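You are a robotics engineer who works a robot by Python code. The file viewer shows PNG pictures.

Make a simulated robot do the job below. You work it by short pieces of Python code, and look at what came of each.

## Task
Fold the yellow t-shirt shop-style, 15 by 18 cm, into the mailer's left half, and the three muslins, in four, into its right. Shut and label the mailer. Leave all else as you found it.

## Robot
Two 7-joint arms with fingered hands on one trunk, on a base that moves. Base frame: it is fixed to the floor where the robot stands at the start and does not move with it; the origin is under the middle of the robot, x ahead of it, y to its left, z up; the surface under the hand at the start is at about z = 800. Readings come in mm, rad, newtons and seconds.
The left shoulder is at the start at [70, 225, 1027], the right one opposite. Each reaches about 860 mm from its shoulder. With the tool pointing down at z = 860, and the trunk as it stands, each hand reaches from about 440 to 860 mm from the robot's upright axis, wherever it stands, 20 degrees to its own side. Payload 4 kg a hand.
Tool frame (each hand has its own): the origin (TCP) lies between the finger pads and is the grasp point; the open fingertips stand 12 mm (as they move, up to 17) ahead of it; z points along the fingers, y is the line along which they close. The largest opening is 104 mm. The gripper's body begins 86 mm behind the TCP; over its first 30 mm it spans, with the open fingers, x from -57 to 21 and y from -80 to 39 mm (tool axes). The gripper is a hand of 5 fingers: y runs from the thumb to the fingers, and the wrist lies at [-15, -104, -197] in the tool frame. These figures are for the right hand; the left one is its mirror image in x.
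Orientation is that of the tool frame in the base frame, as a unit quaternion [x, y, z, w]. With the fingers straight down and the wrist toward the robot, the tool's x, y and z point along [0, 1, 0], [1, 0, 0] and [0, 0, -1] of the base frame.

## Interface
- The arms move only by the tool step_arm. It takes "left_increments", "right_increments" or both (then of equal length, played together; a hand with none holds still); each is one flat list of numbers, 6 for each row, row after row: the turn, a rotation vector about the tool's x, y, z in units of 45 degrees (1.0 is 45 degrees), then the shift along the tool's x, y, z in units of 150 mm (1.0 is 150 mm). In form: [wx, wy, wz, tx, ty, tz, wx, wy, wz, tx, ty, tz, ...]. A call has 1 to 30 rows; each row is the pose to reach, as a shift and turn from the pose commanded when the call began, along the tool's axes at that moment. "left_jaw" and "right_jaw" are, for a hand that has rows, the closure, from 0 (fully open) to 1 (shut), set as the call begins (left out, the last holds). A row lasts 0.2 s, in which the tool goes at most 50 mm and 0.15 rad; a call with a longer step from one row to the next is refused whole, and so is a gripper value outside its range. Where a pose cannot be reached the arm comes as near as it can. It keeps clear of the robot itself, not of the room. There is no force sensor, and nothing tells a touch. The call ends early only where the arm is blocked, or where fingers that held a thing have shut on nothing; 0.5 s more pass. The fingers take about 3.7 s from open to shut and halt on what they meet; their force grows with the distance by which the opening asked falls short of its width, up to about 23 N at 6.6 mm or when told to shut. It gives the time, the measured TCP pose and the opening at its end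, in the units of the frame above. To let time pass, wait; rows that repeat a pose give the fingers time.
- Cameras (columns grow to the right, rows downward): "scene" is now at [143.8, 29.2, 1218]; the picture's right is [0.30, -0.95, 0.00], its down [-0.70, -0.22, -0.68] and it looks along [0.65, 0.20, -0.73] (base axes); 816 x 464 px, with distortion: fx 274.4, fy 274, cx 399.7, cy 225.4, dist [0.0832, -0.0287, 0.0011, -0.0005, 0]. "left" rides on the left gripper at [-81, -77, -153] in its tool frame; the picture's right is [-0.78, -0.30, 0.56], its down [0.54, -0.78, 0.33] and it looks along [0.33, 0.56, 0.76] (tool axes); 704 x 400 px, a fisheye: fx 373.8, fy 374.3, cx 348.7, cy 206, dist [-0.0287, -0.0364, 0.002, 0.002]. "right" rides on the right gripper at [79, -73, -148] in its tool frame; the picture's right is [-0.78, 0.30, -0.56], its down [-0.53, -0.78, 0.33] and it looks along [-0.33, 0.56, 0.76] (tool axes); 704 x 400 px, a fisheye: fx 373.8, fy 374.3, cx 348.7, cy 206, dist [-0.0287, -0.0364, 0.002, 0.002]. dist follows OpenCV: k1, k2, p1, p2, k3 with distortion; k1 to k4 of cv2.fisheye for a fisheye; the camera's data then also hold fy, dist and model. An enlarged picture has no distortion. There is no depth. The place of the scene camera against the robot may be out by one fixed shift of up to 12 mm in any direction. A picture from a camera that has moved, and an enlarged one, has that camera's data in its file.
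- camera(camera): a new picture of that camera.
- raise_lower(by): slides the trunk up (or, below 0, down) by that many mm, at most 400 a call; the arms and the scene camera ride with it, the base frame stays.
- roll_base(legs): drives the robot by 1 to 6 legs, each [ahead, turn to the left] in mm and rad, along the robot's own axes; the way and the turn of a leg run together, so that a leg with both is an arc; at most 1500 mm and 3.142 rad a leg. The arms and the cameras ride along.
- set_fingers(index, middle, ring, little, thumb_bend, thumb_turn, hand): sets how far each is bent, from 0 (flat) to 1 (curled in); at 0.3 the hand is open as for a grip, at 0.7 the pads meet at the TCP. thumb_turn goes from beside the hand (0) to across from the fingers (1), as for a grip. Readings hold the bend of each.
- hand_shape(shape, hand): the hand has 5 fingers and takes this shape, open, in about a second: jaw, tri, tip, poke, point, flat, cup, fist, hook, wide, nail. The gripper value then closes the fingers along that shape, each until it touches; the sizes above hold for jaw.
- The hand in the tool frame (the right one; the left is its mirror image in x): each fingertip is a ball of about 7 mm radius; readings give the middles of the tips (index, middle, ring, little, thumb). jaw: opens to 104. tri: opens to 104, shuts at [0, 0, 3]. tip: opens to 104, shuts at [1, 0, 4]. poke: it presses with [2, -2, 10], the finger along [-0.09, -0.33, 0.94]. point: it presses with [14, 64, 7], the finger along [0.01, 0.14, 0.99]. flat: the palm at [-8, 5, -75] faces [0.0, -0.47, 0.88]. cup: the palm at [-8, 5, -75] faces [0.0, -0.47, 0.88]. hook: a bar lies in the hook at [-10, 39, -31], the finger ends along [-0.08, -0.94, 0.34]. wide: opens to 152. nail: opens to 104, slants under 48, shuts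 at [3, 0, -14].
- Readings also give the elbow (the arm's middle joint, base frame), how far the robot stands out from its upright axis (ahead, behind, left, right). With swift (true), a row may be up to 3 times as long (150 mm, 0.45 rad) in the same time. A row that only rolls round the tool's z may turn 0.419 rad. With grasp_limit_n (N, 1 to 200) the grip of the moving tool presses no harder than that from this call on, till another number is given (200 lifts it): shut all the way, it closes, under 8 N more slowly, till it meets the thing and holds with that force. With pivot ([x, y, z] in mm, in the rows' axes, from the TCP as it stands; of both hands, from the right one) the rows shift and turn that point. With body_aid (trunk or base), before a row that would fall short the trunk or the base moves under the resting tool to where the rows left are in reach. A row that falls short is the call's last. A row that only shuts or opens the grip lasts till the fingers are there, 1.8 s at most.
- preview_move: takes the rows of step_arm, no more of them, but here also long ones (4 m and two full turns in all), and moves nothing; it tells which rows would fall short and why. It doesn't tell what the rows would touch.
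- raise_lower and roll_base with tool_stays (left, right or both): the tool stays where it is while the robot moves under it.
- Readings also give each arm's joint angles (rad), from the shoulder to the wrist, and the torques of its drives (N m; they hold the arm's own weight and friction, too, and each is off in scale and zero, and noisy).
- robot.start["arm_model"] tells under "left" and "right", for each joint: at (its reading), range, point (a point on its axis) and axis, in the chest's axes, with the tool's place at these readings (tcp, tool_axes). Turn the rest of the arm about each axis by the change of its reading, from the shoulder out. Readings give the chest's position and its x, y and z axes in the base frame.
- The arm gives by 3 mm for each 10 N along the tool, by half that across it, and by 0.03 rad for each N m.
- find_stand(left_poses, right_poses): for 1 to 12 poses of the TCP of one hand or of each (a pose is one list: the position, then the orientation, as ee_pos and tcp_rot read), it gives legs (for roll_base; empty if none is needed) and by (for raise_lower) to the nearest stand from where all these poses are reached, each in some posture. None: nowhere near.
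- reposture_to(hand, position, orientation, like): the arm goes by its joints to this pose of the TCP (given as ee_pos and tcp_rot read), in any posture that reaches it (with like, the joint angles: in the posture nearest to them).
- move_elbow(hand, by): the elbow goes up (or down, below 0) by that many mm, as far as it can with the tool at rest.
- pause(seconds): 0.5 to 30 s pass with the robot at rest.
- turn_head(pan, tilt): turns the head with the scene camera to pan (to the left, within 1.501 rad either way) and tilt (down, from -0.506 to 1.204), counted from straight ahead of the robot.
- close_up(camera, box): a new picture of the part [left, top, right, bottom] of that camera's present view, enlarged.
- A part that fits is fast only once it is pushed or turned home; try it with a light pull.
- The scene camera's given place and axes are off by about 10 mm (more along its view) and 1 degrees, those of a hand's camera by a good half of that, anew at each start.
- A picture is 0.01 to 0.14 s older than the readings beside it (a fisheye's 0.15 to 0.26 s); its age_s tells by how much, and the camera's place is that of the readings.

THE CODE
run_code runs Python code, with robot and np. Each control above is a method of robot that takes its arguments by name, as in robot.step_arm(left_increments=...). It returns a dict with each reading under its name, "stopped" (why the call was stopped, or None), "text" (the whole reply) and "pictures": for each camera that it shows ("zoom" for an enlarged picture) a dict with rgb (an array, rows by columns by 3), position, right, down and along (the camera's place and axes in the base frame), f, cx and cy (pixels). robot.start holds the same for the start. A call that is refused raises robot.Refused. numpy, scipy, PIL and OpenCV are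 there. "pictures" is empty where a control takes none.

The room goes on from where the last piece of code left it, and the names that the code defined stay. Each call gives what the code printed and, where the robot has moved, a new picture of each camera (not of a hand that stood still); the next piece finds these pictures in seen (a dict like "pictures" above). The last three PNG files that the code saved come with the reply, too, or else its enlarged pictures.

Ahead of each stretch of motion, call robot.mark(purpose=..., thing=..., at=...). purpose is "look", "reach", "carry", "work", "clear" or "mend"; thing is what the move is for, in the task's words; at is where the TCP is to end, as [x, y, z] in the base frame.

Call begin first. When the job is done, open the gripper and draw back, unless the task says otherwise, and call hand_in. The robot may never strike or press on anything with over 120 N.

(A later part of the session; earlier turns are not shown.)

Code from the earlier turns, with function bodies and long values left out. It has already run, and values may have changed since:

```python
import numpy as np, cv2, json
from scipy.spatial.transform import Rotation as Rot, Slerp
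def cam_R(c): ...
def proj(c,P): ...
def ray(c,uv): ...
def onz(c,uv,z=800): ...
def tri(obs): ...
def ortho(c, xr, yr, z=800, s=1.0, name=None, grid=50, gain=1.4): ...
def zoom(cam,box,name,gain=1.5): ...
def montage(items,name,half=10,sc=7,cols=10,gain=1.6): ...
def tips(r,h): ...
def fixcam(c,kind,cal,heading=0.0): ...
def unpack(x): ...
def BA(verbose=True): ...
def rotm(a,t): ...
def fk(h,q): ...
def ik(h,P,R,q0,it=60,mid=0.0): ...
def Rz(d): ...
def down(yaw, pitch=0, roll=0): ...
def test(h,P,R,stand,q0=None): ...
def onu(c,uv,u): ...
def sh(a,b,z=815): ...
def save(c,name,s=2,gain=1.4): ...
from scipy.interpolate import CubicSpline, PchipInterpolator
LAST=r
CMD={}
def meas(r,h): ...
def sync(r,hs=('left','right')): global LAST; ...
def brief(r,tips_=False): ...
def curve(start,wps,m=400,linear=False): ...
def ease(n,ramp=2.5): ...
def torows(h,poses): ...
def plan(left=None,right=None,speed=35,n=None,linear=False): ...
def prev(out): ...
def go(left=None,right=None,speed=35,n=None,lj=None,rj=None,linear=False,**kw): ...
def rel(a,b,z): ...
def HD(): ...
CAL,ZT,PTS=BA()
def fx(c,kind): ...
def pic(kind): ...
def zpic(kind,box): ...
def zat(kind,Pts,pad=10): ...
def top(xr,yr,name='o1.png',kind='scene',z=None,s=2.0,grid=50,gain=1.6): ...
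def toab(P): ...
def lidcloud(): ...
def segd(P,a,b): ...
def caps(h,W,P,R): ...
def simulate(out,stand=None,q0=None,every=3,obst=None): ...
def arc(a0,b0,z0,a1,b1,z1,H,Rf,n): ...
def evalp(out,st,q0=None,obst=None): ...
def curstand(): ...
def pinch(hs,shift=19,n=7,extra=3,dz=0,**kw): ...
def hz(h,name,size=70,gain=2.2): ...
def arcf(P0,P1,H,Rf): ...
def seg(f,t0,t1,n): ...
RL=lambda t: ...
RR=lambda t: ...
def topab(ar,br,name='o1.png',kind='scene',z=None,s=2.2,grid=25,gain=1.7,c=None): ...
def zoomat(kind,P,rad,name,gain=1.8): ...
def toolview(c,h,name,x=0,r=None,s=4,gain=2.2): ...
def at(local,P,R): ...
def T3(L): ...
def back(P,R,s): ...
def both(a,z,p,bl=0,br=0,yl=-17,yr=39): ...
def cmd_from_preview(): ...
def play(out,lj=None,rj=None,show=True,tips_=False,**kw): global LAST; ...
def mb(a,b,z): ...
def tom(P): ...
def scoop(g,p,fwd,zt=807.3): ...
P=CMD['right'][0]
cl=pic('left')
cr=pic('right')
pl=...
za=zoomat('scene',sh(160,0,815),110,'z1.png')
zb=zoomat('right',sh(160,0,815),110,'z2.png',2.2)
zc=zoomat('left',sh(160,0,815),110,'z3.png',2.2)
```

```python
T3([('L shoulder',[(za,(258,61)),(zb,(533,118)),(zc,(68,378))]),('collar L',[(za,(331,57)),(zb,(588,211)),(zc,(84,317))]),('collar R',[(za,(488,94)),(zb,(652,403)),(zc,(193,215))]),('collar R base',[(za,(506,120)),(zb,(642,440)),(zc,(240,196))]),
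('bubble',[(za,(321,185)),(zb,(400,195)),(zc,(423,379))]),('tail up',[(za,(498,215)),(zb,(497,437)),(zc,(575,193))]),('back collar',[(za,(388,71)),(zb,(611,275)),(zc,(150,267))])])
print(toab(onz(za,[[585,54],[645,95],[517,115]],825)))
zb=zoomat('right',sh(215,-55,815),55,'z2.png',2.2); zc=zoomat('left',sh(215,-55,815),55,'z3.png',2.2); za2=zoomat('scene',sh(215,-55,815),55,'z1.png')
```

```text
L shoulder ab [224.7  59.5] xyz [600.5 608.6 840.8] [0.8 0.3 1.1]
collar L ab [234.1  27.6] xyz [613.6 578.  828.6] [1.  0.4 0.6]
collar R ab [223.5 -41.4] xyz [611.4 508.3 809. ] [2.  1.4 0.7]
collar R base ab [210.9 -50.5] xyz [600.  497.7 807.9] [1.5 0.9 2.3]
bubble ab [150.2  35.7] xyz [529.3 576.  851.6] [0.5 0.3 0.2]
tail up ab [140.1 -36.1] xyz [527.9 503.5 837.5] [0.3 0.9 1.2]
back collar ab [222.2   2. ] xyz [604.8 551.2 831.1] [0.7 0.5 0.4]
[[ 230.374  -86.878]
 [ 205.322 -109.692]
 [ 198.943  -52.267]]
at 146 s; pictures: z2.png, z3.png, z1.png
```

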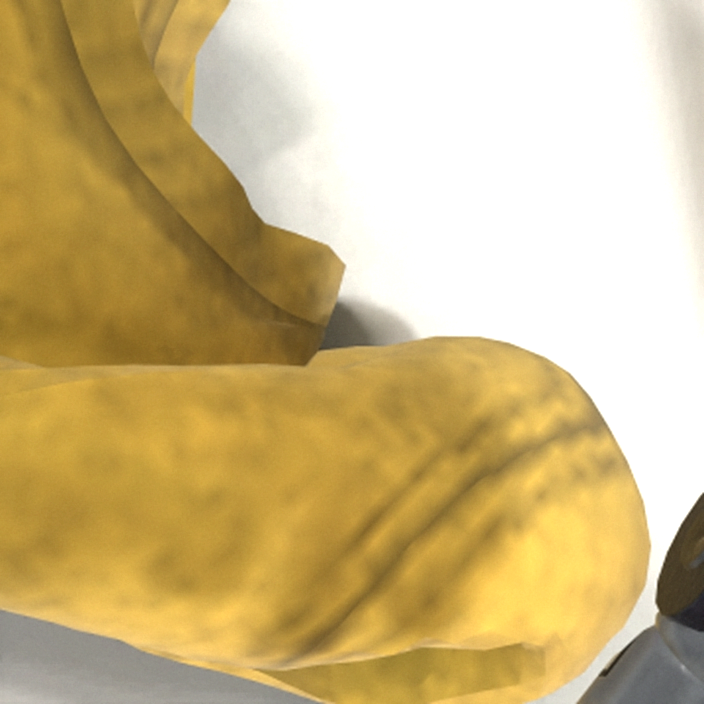

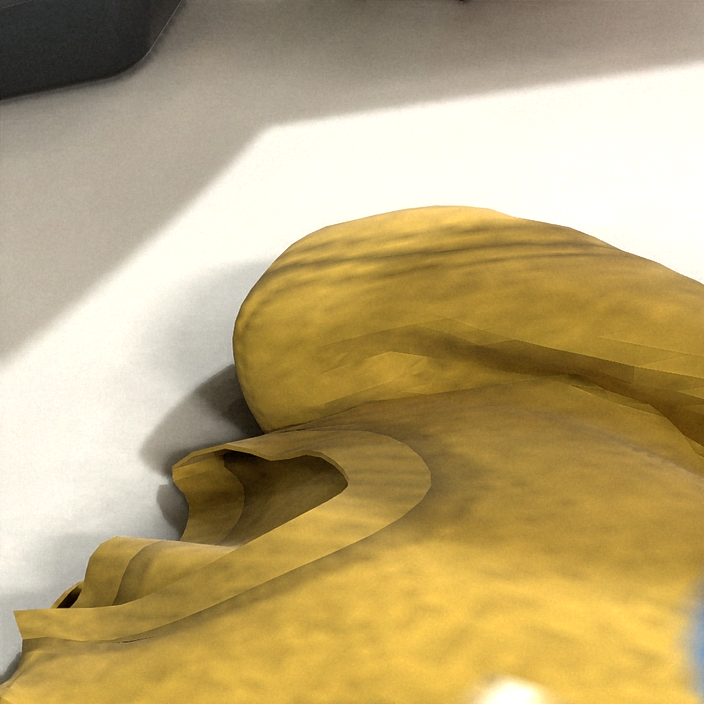

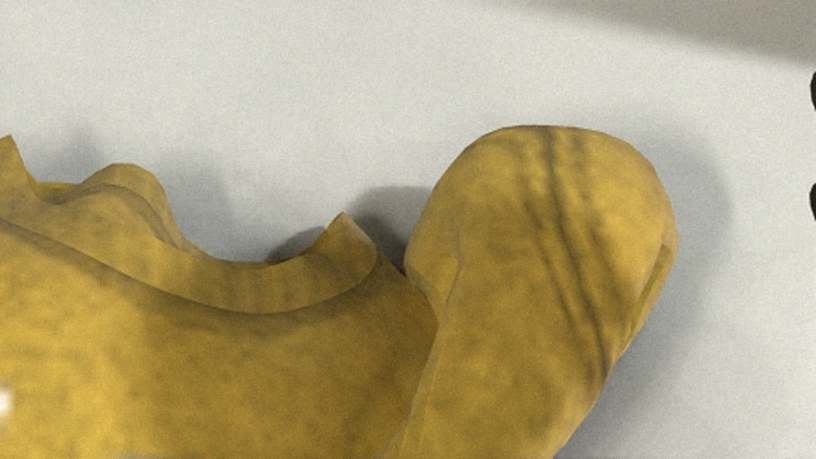

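```python
RLs=down(-8,-38); RRs=down(15,-18)
gl=(sh(214,58,843),RLs); gr=(sh(221,-85,826),RRs)
appr=plan(left=[(sh(235,75,895),down(-15,-25)),(gl[0]+[4,0,25],RLs),gl],right=[(sh(150,-95,900),down(20,-5)),(gr[0]+[0,0,40],RRs),gr],speed=25)
q=simulate(appr)
def B2(a,z,p,bl=80,br=-85,yl=-15,yr=25): return (sh(a,bl,z),down(yl,p)),(sh(a,br,z),down(yr,p))
w=[gl_gr for gl_gr in [(gl,gr),B2(205,900,-10,70,-80,-10,18),B2(215,1020,20,95,-70),B2(250,1170,45,110,-60),B2(330,1130,45,110,-60),B2(220,1000,30,110,-60),B2(120,900,15,110,-60),B2(50,825,0,110,-60)]]
simulate({'left':[x[0] for x in w],'right':[x[1] for x in w]},q0=q,every=1);
```

```text
2 | l e0 m0.68(q4) elb[ 347.  992. 1122.] clr 65 upper-cab | r e0 m0.29(q4) elb[ 329.   57. 1141.] clr 73 palm-lid | arms 186 cam-palm
 5 | l e0 m0.76(q6) elb[ 392.  942. 1123.] clr 56 upper-cab | r e0 m0.49(q4) elb[ 369.  103. 1130.] clr 53 palm-lid | arms 91 cam-cam
 8 | l e0 m0.59(q6) elb[ 422.  891. 1123.] clr 60 upper-cab | r e0 m0.78(q6) elb[ 401.  156. 1125.] clr 35 wrist-lid | arms 2 cam-cam
11 | l e0 m0.51(q6) elb[ 436.  853. 1113.] clr 78 upper-cab | r e0 m0.78(q2) elb[ 410.  185. 1107.] clr 28 wrist-lid | arms -10 cam-cam
13 | l e0 m0.55(q6) elb[ 435.  852. 1105.] clr 83 upper-cab | r e0 m0.77(q2) elb[ 408.  187. 1097.] clr 28 wrist-lid | arms -15 cam-cam
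 0 | l e0 m0.55(q6) elb[ 435.  852. 1105.] clr 83 upper-cab | r e0 m0.77(q2) elb[ 408.  187. 1097.] clr 28 wrist-lid | arms -15 cam-cam
 1 | l e0 m0.62(q4) elb[ 401.  932. 1135.] clr 47 upper-cab | r e0 m0.78(q6) elb[ 401.  154. 1129.] clr 43 wrist-lid | arms -34 cam-cam
 2 | l e0 m0.24(q4) elb[ 346.  999. 1162.] clr 31 upper-cab | r e0 m0.46(q4) elb[ 369.  100. 1150.] clr 60 palm-lid | arms 46 cam-cam
 3 | l e0 m0.20(q4) elb[ 318. 1021. 1184.] clr -5 fore-cab | r e0 m0.44(q4) elb[ 369.   97. 1170.] clr 123 palm-lid | arms 78 cam-cam
 4 | l e0 m0.47(q4) elb[ 337. 1006. 1163.] clr 22 fore-cab | r e0 m0.74(q4) elb[ 388.  128. 1147.] clr 73 wrist-lid | arms 78 cam-cam
 5 | l e0 m0.18(q4) elb[ 318. 1018. 1132.] clr 62 upper-cab | r e0 m0.42(q4) elb[ 360.   97. 1108.] clr 61 palm-lid | arms 64 cam-cam
 6 | l e0 m0.05(q4) elb[ 319. 1008. 1095.] clr 93 upper-cab | r e0 m0.25(q4) elb[ 343.   91. 1074.] clr 107 palm-lid | arms 44 cam-cam
 7 | l e0 m0.08(q4) elb[ 327.  988. 1061.] clr 112 upper-cab | r e0 m0.25(q4) elb[ 339.  102. 1048.] clr 110 wrist-lid | arms 18 cam-cam
at 146 s; pictures: none, as the robot has not moved
```

```python
def swivel(h,q,dz):
    q=np.array(q,float); P,R,pts,axs=fk(h,q); z0=pts[3][2]
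    for k in range(200):
        p,Rc,pts,axs=fk(h,q); J=np.r_[np.cross(axs,p-pts).T/300,axs.T]; nv=np.linalg.svd(J)[2][-1]
        d=(np.cross(axs[:3],pts[3]-pts[:3]).T@nv[:3])[2]; e=z0+dz-pts[3][2]
        if abs(e)<2: break
        q=q+nv*np.sign(d*e)*0.01; q=ik(h,P,R,q)[0]
    return q
ql=swivel('left',LAST['left_joint angles'],-110)
for yl,pl_,yr,pr in [(-30,-30,20,-5),(-35,-30,20,-10),(-30,-25,28,0)]:
    gl=(sh(214,58,843),down(yl,pl_)); gr=(sh(221,-85,826),down(yr,pr))
    w=[(gl,gr),B2(205,900,-5,68,-82,-28,22),B2(205,1020,20,80,-85,-22,22),B2(240,1165,45,95,-75),B2(320,1130,45,95,-75),B2(220,1000,30,95,-75),B2(120,900,15,95,-75),B2(50,825,0,95,-75)]
    print((yl,pl_,yr,pr)); simulate({'left':[x[0] for x in w],'right':[x[1] for x in w]},q0={'left':ql},every=1);
```

```text
(-30, -30, 20, -5)
 0 | l e0 m0.35(q6) elb[ 401.  844. 1015.] clr 137 upper-cab | r e0 m0.88(q2) elb[ 394.  154. 1098.] clr 33 wrist-lid | arms -11 cam-cam
 1 | l e0 m0.57(q6) elb[ 358.  923. 1013.] clr 132 upper-cab | r e0 m0.75(q4) elb[ 393.  138. 1134.] clr 43 wrist-lid | arms 7 cam-cam
 2 | l e0 m0.24(q4) elb[ 335.  965. 1033.] clr 108 fore-cab | r e0 m0.41(q4) elb[ 362.   89. 1158.] clr 49 palm-lid | arms 57 cam-cam
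 3 | l e0 m0.18(q4) elb[ 348.  967. 1059.] clr 65 fore-cab | r e0 m0.39(q4) elb[ 355.   81. 1175.] clr 112 palm-lid | arms 78 cam-cam
 4 | l e0 m0.44(q4) elb[ 349.  958. 1044.] clr 86 fore-cab | r e0 m0.69(q4) elb[ 378.  111. 1155.] clr 63 wrist-lid | arms 78 cam-cam
 5 | l e0 m0.20(q4) elb[ 302.  975. 1008.] clr 142 fore-cab | r e0 m0.41(q4) elb[ 352.   85. 1118.] clr 47 palm-lid | arms 64 cam-cam
 6 | l e0 m0.07(q4) elb[270. 973. 977.] clr 166 upper-cab | r e0 m0.24(q4) elb[ 336.   78. 1086.] clr 97 palm-lid | arms 44 cam-cam
 7 | l e0 m0.10(q4) elb[254. 959. 953.] clr 178 upper-cab | r e0 m0.24(q4) elb[ 334.   89. 1060.] clr 98 wrist-lid | arms 18 cam-cam
(-35, -30, 20, -10)
 0 | l e0 m0.36(q6) elb[ 403.  844. 1018.] clr 135 upper-cab | r e0 m0.84(q2) elb[ 401.  165. 1105.] clr 29 wrist-lid | arms -26 cam-cam
 1 | l e0 m0.58(q6) elb[ 358.  924. 1014.] clr 132 upper-cab | r e0 m0.75(q4) elb[ 394.  139. 1137.] clr 43 wrist-lid | arms 7 cam-cam
 2 | l e0 m0.24(q4) elb[ 335.  966. 1035.] clr 107 fore-cab | r e0 m0.41(q4) elb[ 362.   89. 1161.] clr 49 palm-lid | arms 57 cam-cam
 3 | l e0 m0.18(q4) elb[ 348.  968. 1060.] clr 64 fore-cab | r e0 m0.39(q4) elb[ 355.   81. 1178.] clr 112 palm-lid | arms 78 cam-cam
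 4 | l e0 m0.44(q4) elb[ 349.  958. 1045.] clr 86 fore-cab | r e0 m0.69(q4) elb[ 378.  111. 1157.] clr 63 wrist-lid | arms 78 cam-cam
 5 | l e0 m0.20(q4) elb[ 303.  976. 1009.] clr 141 fore-cab | r e0 m0.41(q4) elb[ 353.   85. 1120.] clr 47 palm-lid | arms 64 cam-cam
 6 | l e0 m0.07(q4) elb[271. 973. 978.] clr 166 upper-cab | r e0 m0.24(q4) elb[ 336.   78. 1088.] clr 97 palm-lid | arms 44 cam-cam
 7 | l e0 m0.10(q4) elb[255. 959. 954.] clr 178 upper-cab | r e0 m0.24(q4) elb[ 335.   89. 1062.] clr 98 wrist-lid | arms 18 cam-cam
(-30, -25, 28, 0)
 0 | l e0 m0.41(q6) elb[ 391.  858. 1008.] clr 139 upper-cab | r e0 m0.84(q4) elb[ 385.  137. 1097.] clr 29 wrist-lid | arms 10 cam-cam
 1 | l e0 m0.57(q6) elb[ 357.  922. 1010.] clr 134 upper-cab | r e0 m0.75(q4) elb[ 394.  138. 1136.] clr 43 wrist-lid | arms 7 cam-cam
 2 | l e0 m0.24(q4) elb[ 335.  963. 1030.] clr 109 fore-cab | r e0 m0.41(q4) elb[ 362.   89. 1161.] clr 49 palm-lid | arms 57 cam-cam
 3 | l e0 m0.18(q4) elb[ 349.  965. 1056.] clr 66 fore-cab | r e0 m0.39(q4) elb[ 355.   81. 1177.] clr 112 palm-lid | arms 78 cam-cam
 4 | l e0 m0.44(q4) elb[ 349.  956. 1042.] clr 87 fore-cab | r e0 m0.69(q4) elb[ 378.  111. 1157.] clr 63 wrist-lid | arms 78 cam-cam
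 5 | l e0 m0.20(q4) elb[ 301.  974. 1005.] clr 143 fore-cab | r e0 m0.41(q4) elb[ 352.   85. 1120.] clr 47 palm-lid | arms 64 cam-cam
 6 | l e0 m0.07(q4) elb[268. 972. 975.] clr 168 upper-cab | r e0 m0.24(q4) elb[ 336.   78. 1088.] clr 97 palm-lid | arms 44 cam-cam
 7 | l e0 m0.10(q4) elb[252. 958. 951.] clr 180 upper-cab | r e0 m0.24(q4) elb[ 335.   89. 1062.] clr 98 wrist-lid | arms 18 cam-cam
at 146 s; pictures: none, as the robot has not moved
```

```python
robot.mark(purpose='mend', thing='yellow t-shirt', at=[float(v) for v in sh(221,-85,826)])
r=robot.move_elbow(hand='left',by=-110); LAST=r
RLs=down(-20,-28,-10); RRs=down(25,-3)
gl=(sh(214,57,842),RLs); gr=(sh(219,-86,824),RRs)
appr=plan(left=[(sh(228,85,895),down(-22,-20,-8)),(gl[0]+[4,0,22],RLs),gl],right=[(sh(160,-95,900),down(27,0)),(gr[0]+[0,0,42],RRs),gr],speed=22)
print(evalp(appr,curstand())[:2])
r=play(appr,lj=0.62,rj=0.62,tips_=True)
hz('left','z1.png',100); hz('right','z2.png',100);
```

```text
({'left': [0, (0.44, 6), (120, 'wrist-cab')], 'right': [0, (0.22, 4), (30, 'wrist-lid')]}, (35, 'cam-cam'))
t=150.3 stopped=None base=[43.5, 528.0, -0.046] chest z=1175.7
 left: [590.2 603.8 841.4] err [ 0.1 -1.  -0.6] rot err 0.3 w=38.8 q=[ 0.9   0.42 -0.88  1.48  0.96 -1.62  0.55] elbow=[383.0, 858.0, 994.0]
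    tips [[-6.2, 26.7, 4.4], [11.4, 26.8, 4.6], [27.5, 27.4, -0.7], [43.4, 28.5, -11.4], [0.8, -27.7, 2.4]] bend [0.54, 0.54, 0.55, 0.55, 0.55, 1.0]
 right: [612.  462.9 823.2] err [-0.2 -0.5 -0.8] rot err 0.3 w=38.8 q=[ 1.33  0.51 -1.7   1.65  0.86 -0.92  0.91] elbow=[389.0, 144.0, 1101.0]
    tips [[6.6, 26.5, 4.4], [-11.0, 27.0, 4.8], [-27.5, 28.1, 0.0], [-43.6, 30.3, -11.6], [-0.1, -26.9, 2.8]] bend [0.55, 0.55, 0.55, 0.55, 0.55, 1.0]
  >> left joints allow a turn about the tool's z of: [1.571, -1.92] | right joints allow a turn about the tool's z of: [1.745, -2.094]
at 150 s; pictures: scene, right, left, z1.png, z2.png
```

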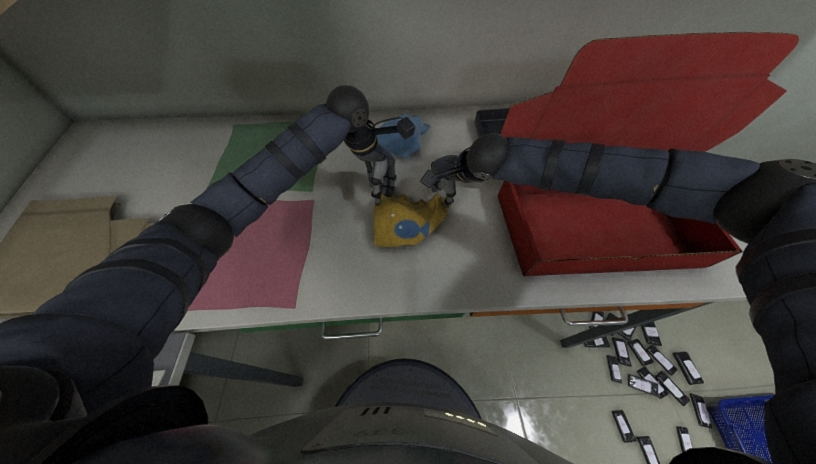

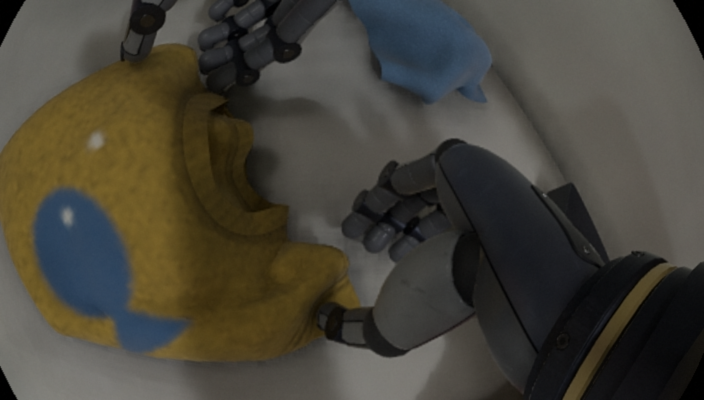

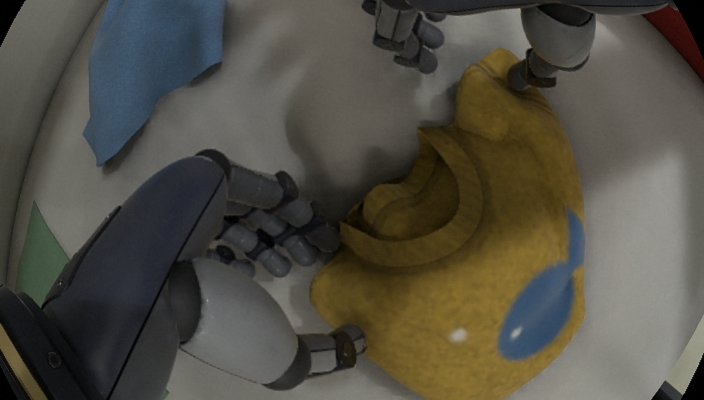

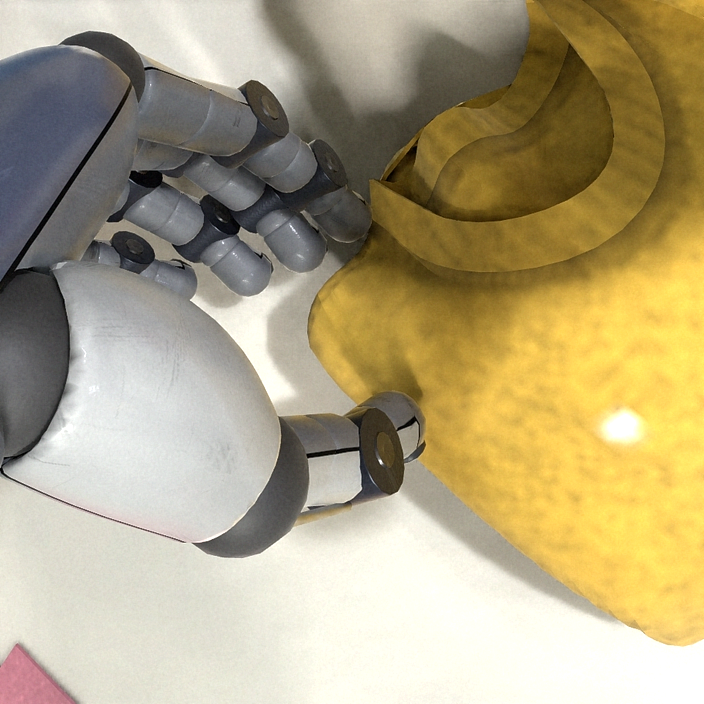

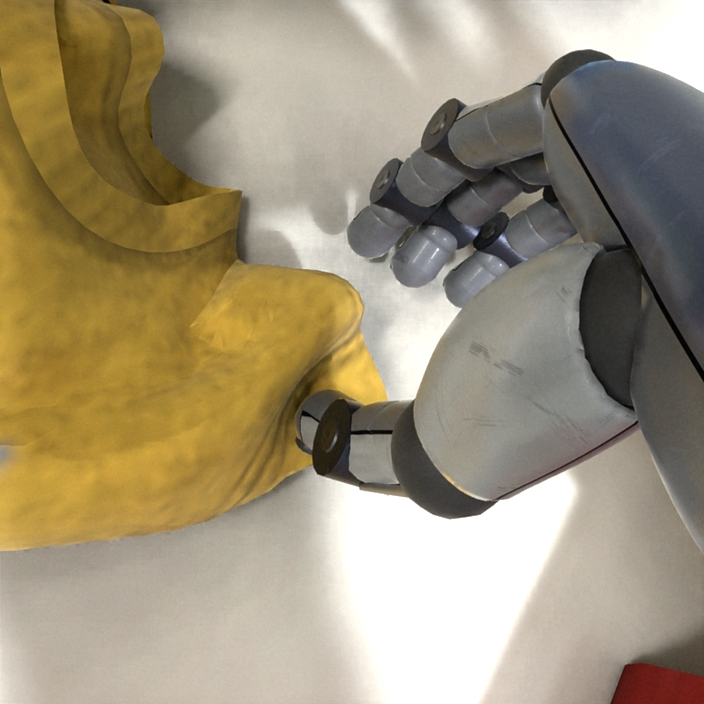

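```python
out={'left':[(gl[0]+np.array([-3,-4,-4])*min(1,(i+1)/5),RLs) for i in range(9)],
     'right':[(gr[0]+np.array([-13,-4,-7])*min(1,(i+1)/7),RRs) for i in range(9)]}
r=play(out,lj=1,rj=1,tips_=True)
w=[B2(203,890,-8,62,-88,-24,24),B2(200,980,15,75,-88,-22,22)]
r=go(left=[x[0] for x in w],right=[x[1] for x in w],speed=22,tips_=True)
```

```text
t=152.6 stopped=None base=[43.5, 528.0, -0.046] chest z=1175.2
 left: [586.4 599.8 838. ] err [-0.7 -1.   0. ] rot err 0.3 w=0.0 q=[ 0.89  0.41 -0.89  1.48  0.96 -1.61  0.56] elbow=[382.0, 856.0, 991.0]
    tips [[-6.0, 4.4, 4.5], [12.2, -1.6, 3.5], [27.3, -0.1, 0.2], [42.2, 1.1, -12.5], [1.2, -1.2, 2.1]] bend [0.69, 0.72, 0.72, 0.72, 0.7, 1.0]
 right: [598.8 458.7 817. ] err [-0.4 -0.7  0. ] rot err 0.3 w=0.0 q=[ 1.32  0.54 -1.73  1.7   0.83 -0.92  0.95] elbow=[385.0, 137.0, 1100.0]
    tips [[5.9, 6.8, 5.3], [-12.3, -0.4, 4.4], [-28.0, -0.5, -0.2], [-42.6, 2.2, -12.2], [-0.1, -5.4, 4.4]] bend [0.65, 0.71, 0.72, 0.72, 0.7, 1.0]
  >> left joints allow a turn about the tool's z of: [1.571, -1.92] | right joints allow a turn about the tool's z of: [1.92, -2.269]
t=156.2 stopped=None base=[43.5, 528.0, -0.046] chest z=1176.3
 left: [574.  620.3 979.3] err [-0.  -0.7 -0.7] rot err 0.4 w=0.0 q=[ 0.78  0.71 -0.77  2.23  0.56 -1.4   0.74] elbow=[330.0, 946.0, 1002.0]
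    tips [[-7.1, 0.6, 4.0], [10.6, 3.6, 4.3], [27.4, 4.3, 0.5], [43.2, 5.4, -11.5], [2.0, -7.4, 3.1]] bend [0.7, 0.71, 0.71, 0.71, 0.7, 1.0]
 right: [593.5 458.9 978.7] err [-0.1 -0.3 -1.3] rot err 0.2 w=0.0 q=[ 1.49  0.7  -1.59  2.07  0.67 -1.07  1.18] elbow=[364.0, 93.0, 1155.0]
    tips [[6.1, 7.3, 5.4], [-10.4, 0.1, 3.5], [-28.0, -0.5, -0.2], [-42.6, 2.2, -12.2], [1.1, -5.7, 5.6]] bend [0.65, 0.71, 0.72, 0.72, 0.7, 1.0]
  >> left joints allow a turn about the tool's z of: [3.84, -0.873] | right joints allow a turn about the tool's z of: [2.094, -3.665]
at 156 s; pictures: scene, right, left
```

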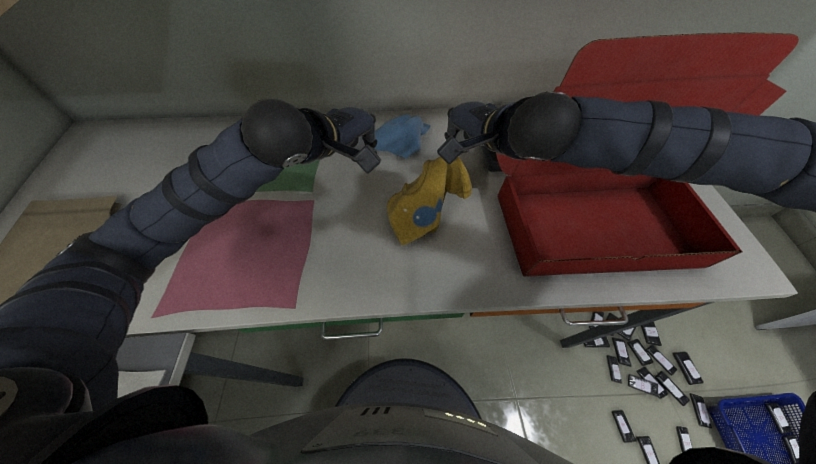

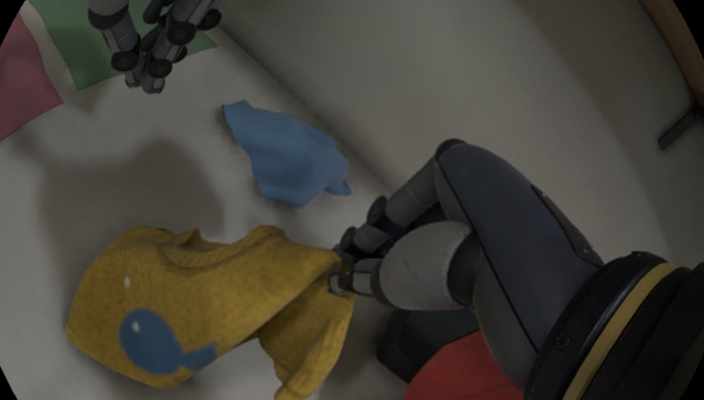

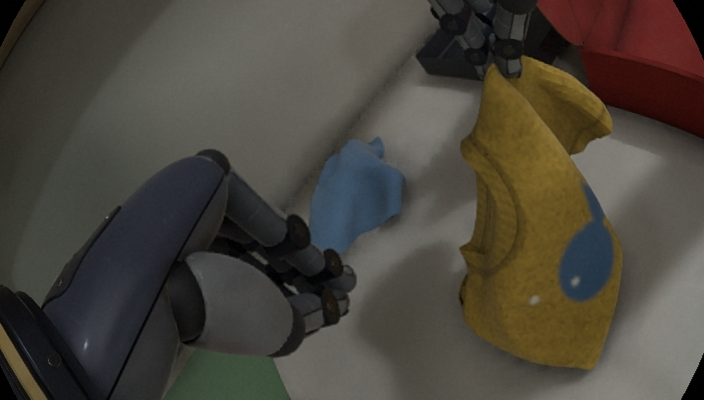

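```python
za=zoomat('scene',sh(180,10,860),110,'z1.png');zb=zoomat('right',sh(180,10,860),110,'z2.png',2.2); zc=zoomat('left',sh(180,10,860),110,'z3.png',2.2)
```

```text
at 158 s; pictures: z1.png, z2.png, z3.png
```

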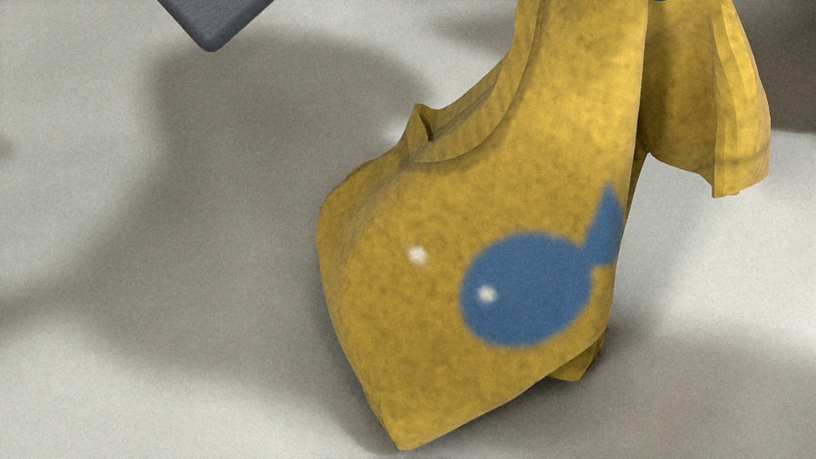

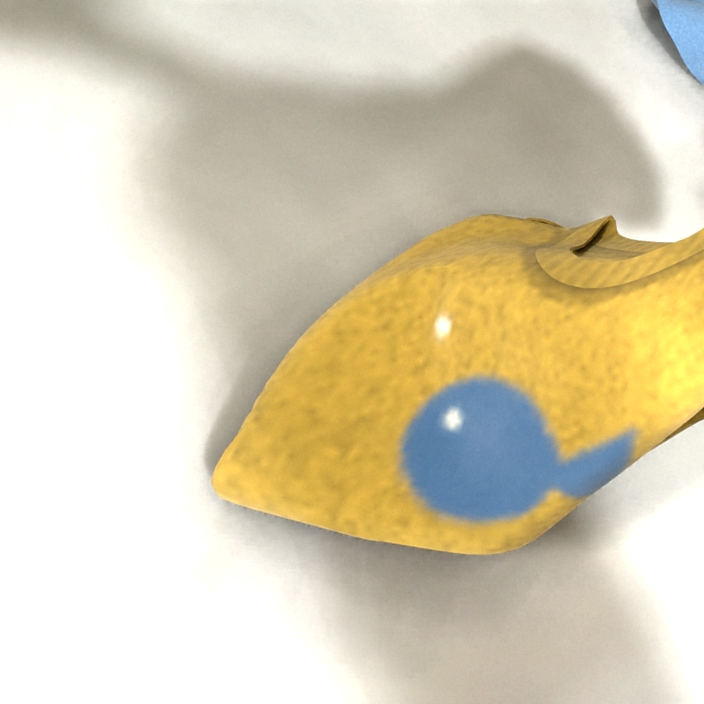

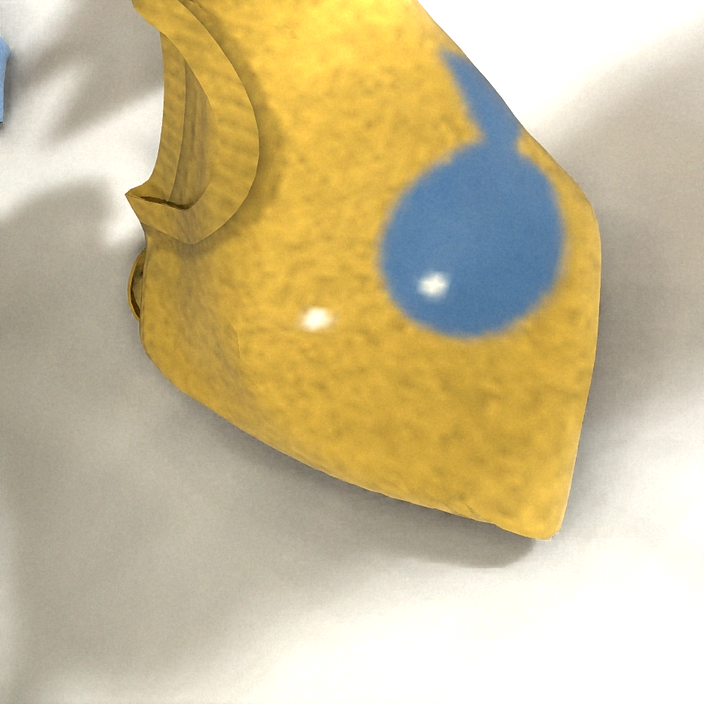

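```python
T3([('collar L',[(za,(418,103)),(zb,(612,215)),(zc,(126,193))]),('collar L base',[(za,(409,160)),(zb,(537,255)),(zc,(190,243))]),('bubble',[(za,(417,255)),(zb,(443,325)),(zc,(316,318))]),('L sh',[(za,(322,205)),(zb,(482,213)),(zc,(150,355))]),('fold L',[(za,(402,448)),(zb,(215,485)),(zc,(548,538))]),('seam base',[(za,(396,148)),(zb,(575,230)),(zc,(146,235))])])
```

```text
collar L ab [236.9   1.2] xyz [619.6 552.2 859.3] [0.8 0.6 0.9]
collar L base ab [197.3   7.2] xyz [579.5 553.4 867.9] [1.6 2.2 1. ]
bubble ab [155.8   7.7] xyz [538.2 548.8 861.6] [0.3 0.6 0.6]
L sh ab [214.6  45.3] xyz [592.1 593.2 821.5] [0.6 3.5 3.5]
fold L ab [95.9 19.7] xyz [477.4 553.6 812.3] [1.6 1.3 1. ]
seam base ab [231.4   9.9] xyz [613.1 560.1 838.6] [1.2 0.9 0.9]
at 158 s; pictures: none, as the robot has not moved
```

```python
RLs=down(-8,-10,0); gl=(sh(209,29,817),RLs)
appr=plan(left=[(sh(208,55,900),down(-14,-3)),(gl[0]+[2,3,30],RLs),gl],speed=18)
print(evalp({'left':appr['left'],'right':[CMD['right']]*len(appr['left'])},curstand())[:2])
robot.mark(purpose='mend', thing='yellow t-shirt', at=[float(v) for v in gl[0]])
r=play(appr,lj=0.62,tips_=True); hz('left','z1.png',100)
r=pinch(('left',),shift=12,n=7,extra=2,dz=-1); hz('left','z2.png',100); zoomat('right',gl[0],70,'z3.png',2.2);
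```

```text
({'left': [0, (0.29, 4), (139, 'upper-cab')], 'right': [0, (0.45, 4), (40, 'palm-lid')]}, (23, 'cam-cam'))
t=160.7 stopped=None base=[43.5, 528.0, -0.046] chest z=1176.8
 left: [588.3 575.2 819. ] err [-0.2 -1.2  2. ] rot err 0.2 w=38.8 q=[ 0.77  0.4  -0.97  1.73  0.5  -1.53  0.86] elbow=[357.0, 854.0, 961.0]
    tips [[-4.5, 26.2, 3.8], [11.0, 27.3, 4.4], [27.5, 27.1, -0.6], [43.0, 29.2, -11.4], [0.3, -28.5, 2.4]] bend [0.55, 0.55, 0.55, 0.55, 0.55, 1.0]
 right: [593.3 459.2 979.3] err [-0.3  0.  -0.7] rot err 0.3 w=0.0 q=[ 1.49  0.7  -1.59  2.06  0.67 -1.07  1.18] elbow=[365.0, 93.0, 1156.0]
    tips [[6.1, 7.3, 5.4], [-10.4, 0.1, 3.5], [-28.0, -0.5, -0.2], [-42.6, 2.2, -12.2], [1.1, -5.7, 5.6]] bend [0.65, 0.71, 0.72, 0.72, 0.7, 1.0]
  >> left joints allow a turn about the tool's z of: [2.618, -0.873]
t=163.4 stopped=None base=[43.5, 528.0, -0.046] chest z=1176.6
 left: [576.1 577.  816.2] err [-0.5 -1.1  0.2] rot err 0.1 w=0.0 q=[ 0.74  0.42 -0.97  1.77  0.49 -1.55  0.88] elbow=[351.0, 859.0, 957.0]
    tips [[-8.0, 2.7, 3.2], [11.3, 1.7, 2.3], [27.9, 0.1, 0.9], [43.0, 0.9, -11.7], [3.4, -4.3, 3.5]] bend [0.7, 0.71, 0.72, 0.72, 0.7, 1.0]
 right: [593.5 459.  979. ] err [-0.1 -0.2 -1. ] rot err 0.3 w=0.0 q=[ 1.49  0.7  -1.59  2.06  0.67 -1.07  1.18] elbow=[364.0, 93.0, 1156.0]
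    tips [[6.1, 7.3, 5.4], [-10.4, 0.1, 3.5], [-28.0, -0.5, -0.2], [-42.6, 2.2, -12.2], [1.1, -5.7, 5.6]] bend [0.65, 0.71, 0.72, 0.72, 0.7, 1.0]
  >> left joints allow a turn about the tool's z of: [2.793, -1.047]
at 164 s; pictures: scene, left, z1.png, z2.png, z3.png
```

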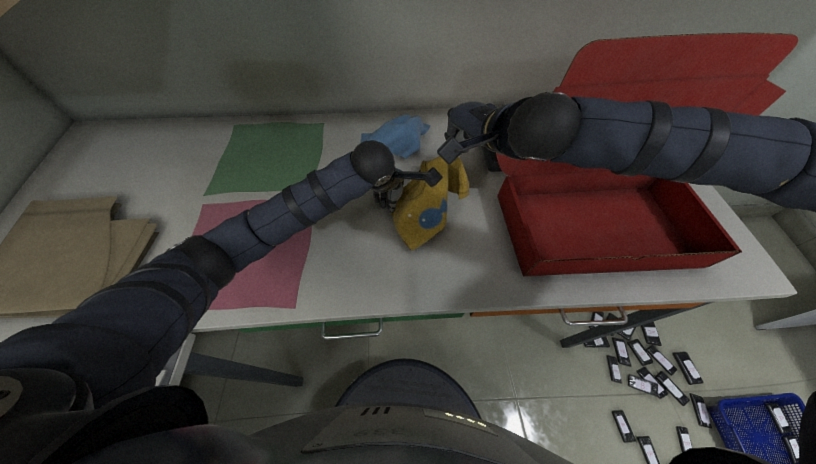

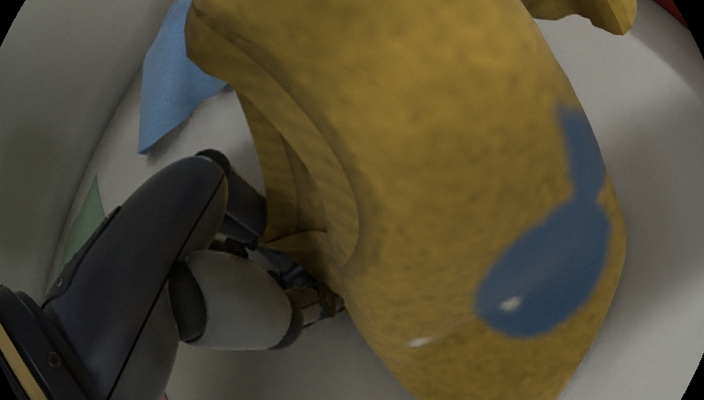

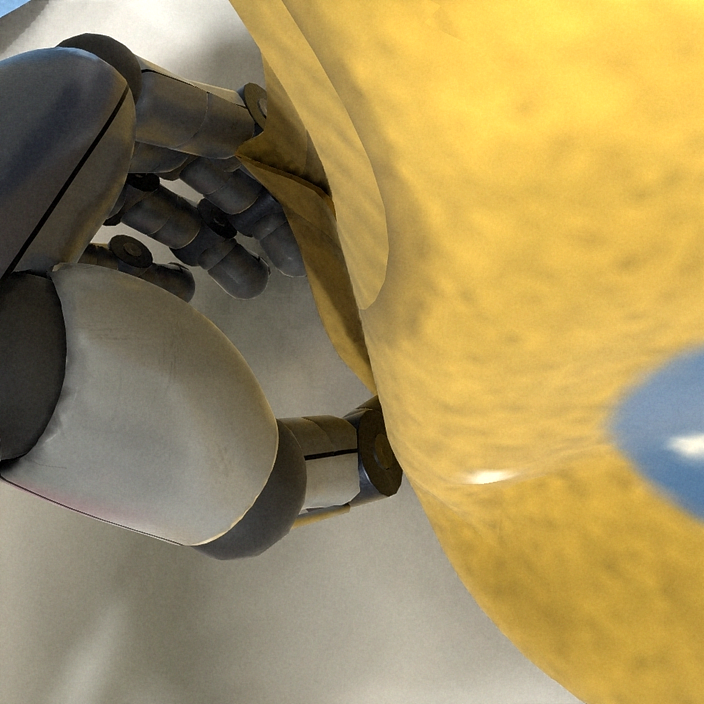

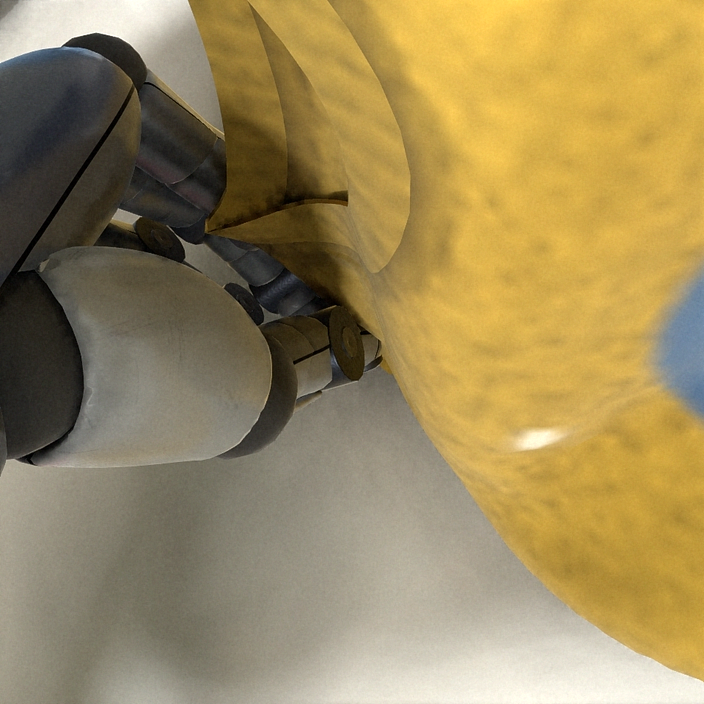

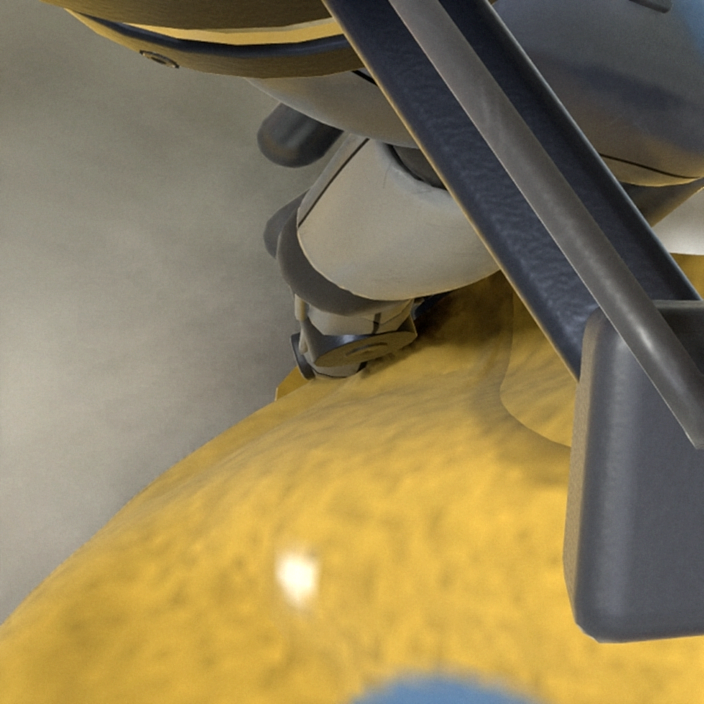

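```python
r=go(left=[(sh(198,40,840),down(-12,-8)),(sh(200,58,875),down(-16,-3))],n=6,tips_=True)
hz('left','z2.png',100); zoomat('right',sh(200,40,860),90,'z3.png',2.2);
```

```text
t=165.5 stopped=None base=[43.5, 528.0, -0.046] chest z=1176.8
 left: [575.2 603.3 874.7] err [-0.9 -0.8 -0.3] rot err 0.1 w=0.0 q=[ 0.78  0.56 -0.92  1.96  0.56 -1.51  0.78] elbow=[346.0, 901.0, 979.0]
    tips [[-8.0, 2.7, 3.2], [11.3, 1.7, 2.3], [26.8, -0.6, 1.2], [43.0, 0.9, -11.7], [3.4, -4.3, 3.5]] bend [0.7, 0.71, 0.72, 0.72, 0.7, 1.0]
 right: [593.7 458.9 979. ] err [ 0.1 -0.3 -1. ] rot err 0.3 w=0.0 q=[ 1.49  0.7  -1.59  2.06  0.67 -1.07  1.18] elbow=[364.0, 93.0, 1156.0]
    tips [[6.1, 7.3, 5.4], [-10.4, 0.1, 3.5], [-28.0, -0.5, -0.2], [-42.6, 2.2, -12.2], [1.1, -5.7, 5.6]] bend [0.65, 0.71, 0.72, 0.72, 0.7, 1.0]
  >> left joints allow a turn about the tool's z of: [3.665, -1.571]
at 168 s; pictures: scene, left, z2.png, z3.png
```

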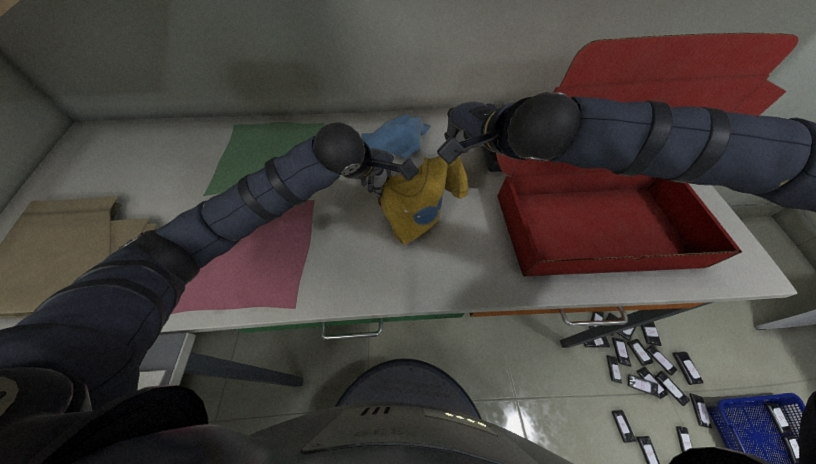

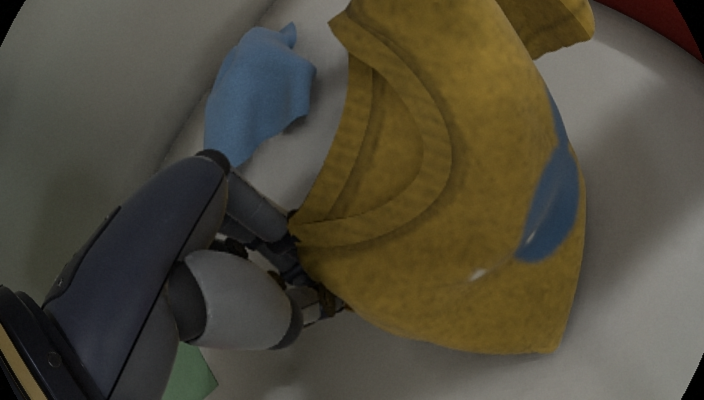

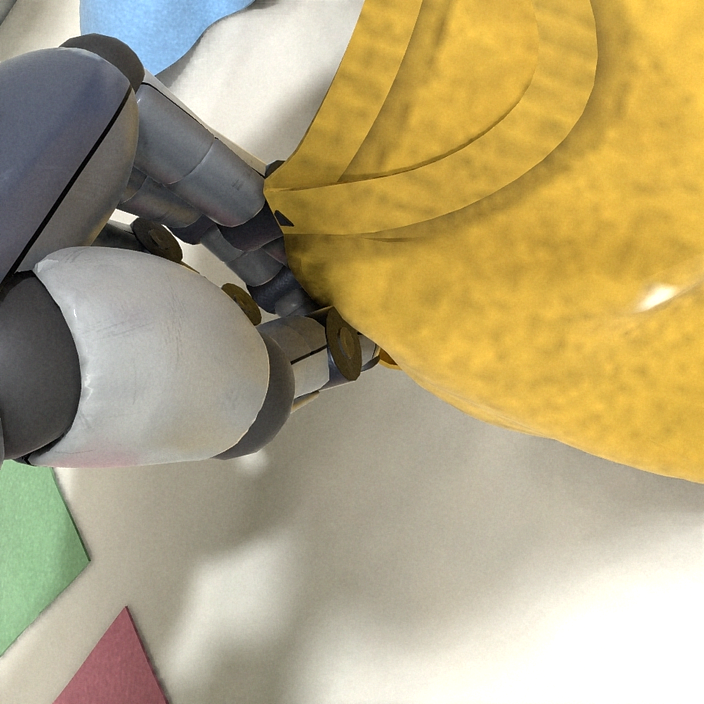

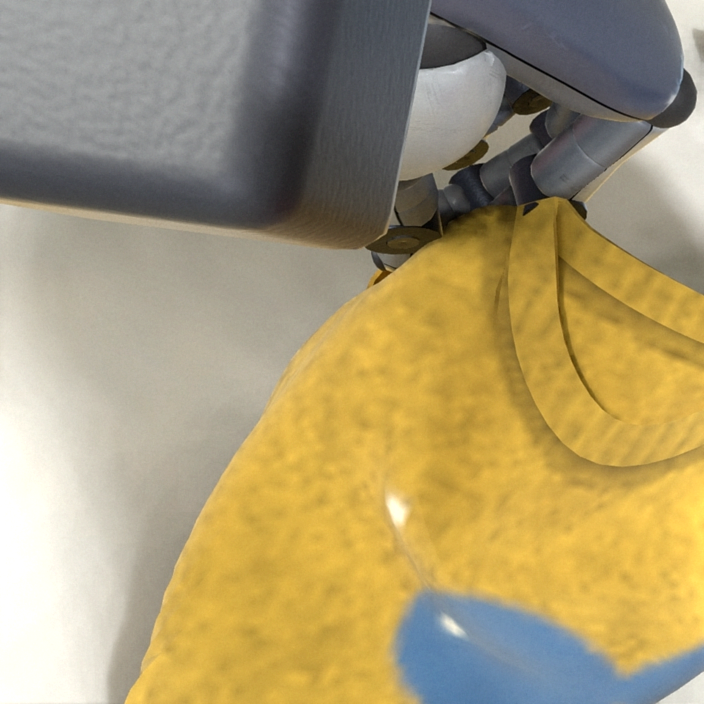

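```python
wl=[(sh(202,85,945),down(-20,8)),(sh(210,95,1040),down(-20,25)),(sh(240,100,1160),down(-15,42))]
wr=[(sh(200,-84,985),down(22,15)),(sh(210,-74,1045),down(22,25)),(sh(240,-70,1160),down(25,42))]
def timed(wl,wr,n):
    # both hands pass their waypoints at the same moments
    out={}; W={'left':wl,'right':wr}; seg=0
    for h,w in W.items():
        Ps=np.array([CMD[h][0]]+[x[0] for x in w]); Rs=Rot.from_matrix([CMD[h][1]]+[x[1] for x in w])
        seg=np.maximum(seg,np.maximum(np.linalg.norm(np.diff(Ps,axis=0),axis=1),(Rs[1:]*Rs[:-1].inv()).magnitude()*300)+1e-3)
    s=np.r_[0,np.cumsum(seg)]; s/=s[-1]
    for h,w in W.items():
        Ps=np.array([CMD[h][0]]+[x[0] for x in w]); Rs=Rot.from_matrix([CMD[h][1]]+[x[1] for x in w])
        f=PchipInterpolator(s,Ps); sl=Slerp(s,Rs); out[h]=[(f(t),sl(min(t,1)).as_matrix()) for t in ease(n)]
    return out
pl=timed(wl,wr,17); print(evalp(pl,curstand())[:2]); print(prev(pl).split('\n')[0])
r=play(pl,tips_=True)
zoomat('scene',sh(240,15,980),190,'z1.png');
```

```text
({'left': [0, (0.17, 4), (55, 'fore-cab')], 'right': [0, (0.38, 4), (40, 'palm-lid')]}, (40, 'cam-cam'))
every row is in reach
t=176.5 stopped=None base=[43.5, 528.0, -0.046] chest z=1176.8
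 left: [ 610.2  650.2 1159.7] err [-0.5 -0.4 -0.3] rot err 0.4 w=0.0 q=[ 0.94  0.74 -0.59  2.33  0.42 -1.36  0.81] elbow=[350.0, 956.0, 1043.0]
    tips [[-7.1, 2.6, 3.3], [11.3, 1.7, 2.3], [26.8, -0.6, 1.2], [43.0, 0.9, -11.7], [3.4, -4.3, 3.5]] bend [0.7, 0.71, 0.72, 0.72, 0.7, 1.0]
 right: [ 630.9  482.2 1159.1] err [-0.3  0.4 -0.9] rot err 0.3 w=0.0 q=[ 1.61  0.72 -1.41  2.1   0.46 -0.96  1.25] elbow=[359.0, 86.0, 1190.0]
    tips [[6.4, 5.9, 5.7], [-10.4, 0.1, 3.5], [-28.0, -0.5, -0.2], [-42.6, 2.2, -12.2], [0.7, -6.2, 4.6]] bend [0.66, 0.71, 0.72, 0.72, 0.7, 1.0]
  >> left joints allow a turn about the tool's z of: [4.189, -0.698] | right joints allow a turn about the tool's z of: [1.92, -0.698]
at 178 s; pictures: scene, right, left, z1.png
```

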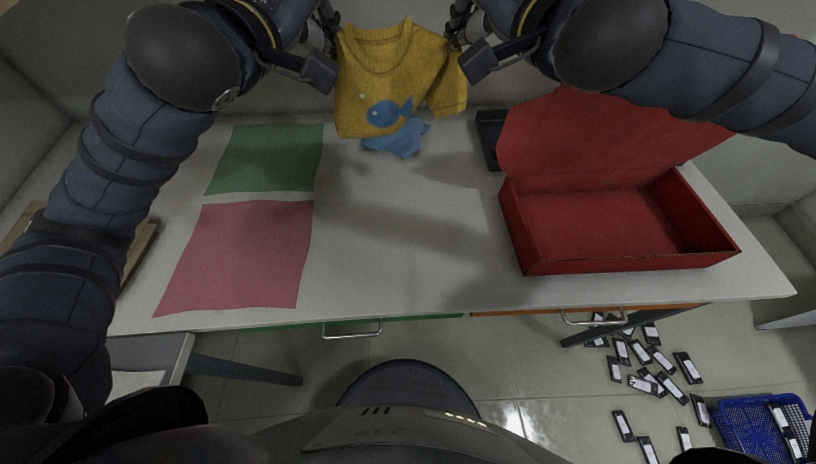

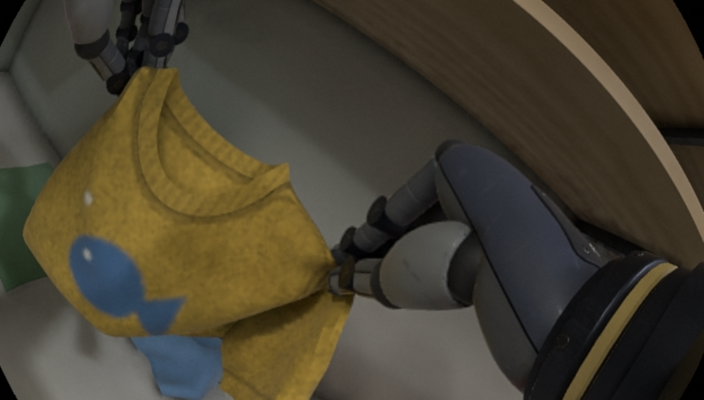

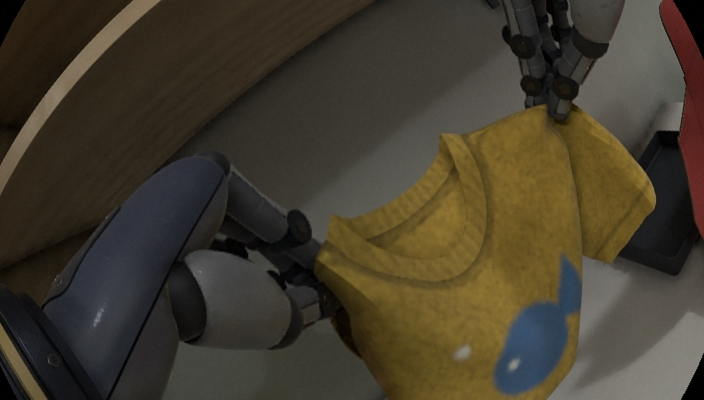

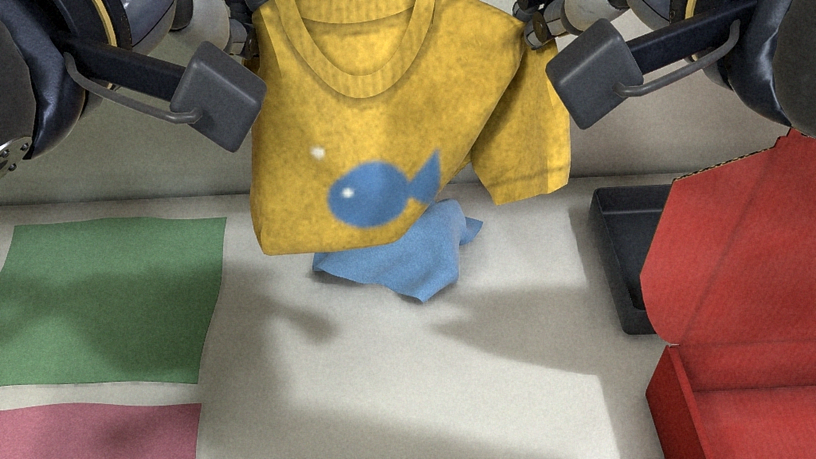

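```python
robot.mark(purpose='mend', thing='yellow t-shirt', at=[float(v) for v in sh(215,160,1120)])
r=go(left=[(sh(238,104,1160),down(-15,42))],n=5,lj=0.5,show=False)
r=go(left=[(sh(232,135,1150),down(-22,42)),(sh(215,170,1110),down(-35,42))],n=7)
za=zoomat('scene',sh(240,-30,990),200,'z1.png'); save(pic('left'),'z2.png',1.5,2.0);
```

```text
t=182.3 stopped=None base=[43.5, 528.0, -0.046] chest z=1176.3
 left: [ 577.2  716.9 1109.8] err [-0.3 -0.2 -0.2] rot err 0.5 w=50.0 q=[ 0.5   1.3  -0.35  2.29  0.97 -0.52  0.52] elbow=[204.0, 1064.0, 1103.1]
 right: [ 631.   482.2 1158.8] err [-0.2  0.4 -1.2] rot err 0.3 w=0.0 q=[ 1.61  0.72 -1.41  2.1   0.47 -0.96  1.25] elbow=[359.0, 86.0, 1189.0]
  >> left joints allow a turn about the tool's z of: [0.0, -1.396]
at 184 s; pictures: scene, left, z1.png, z2.png
```

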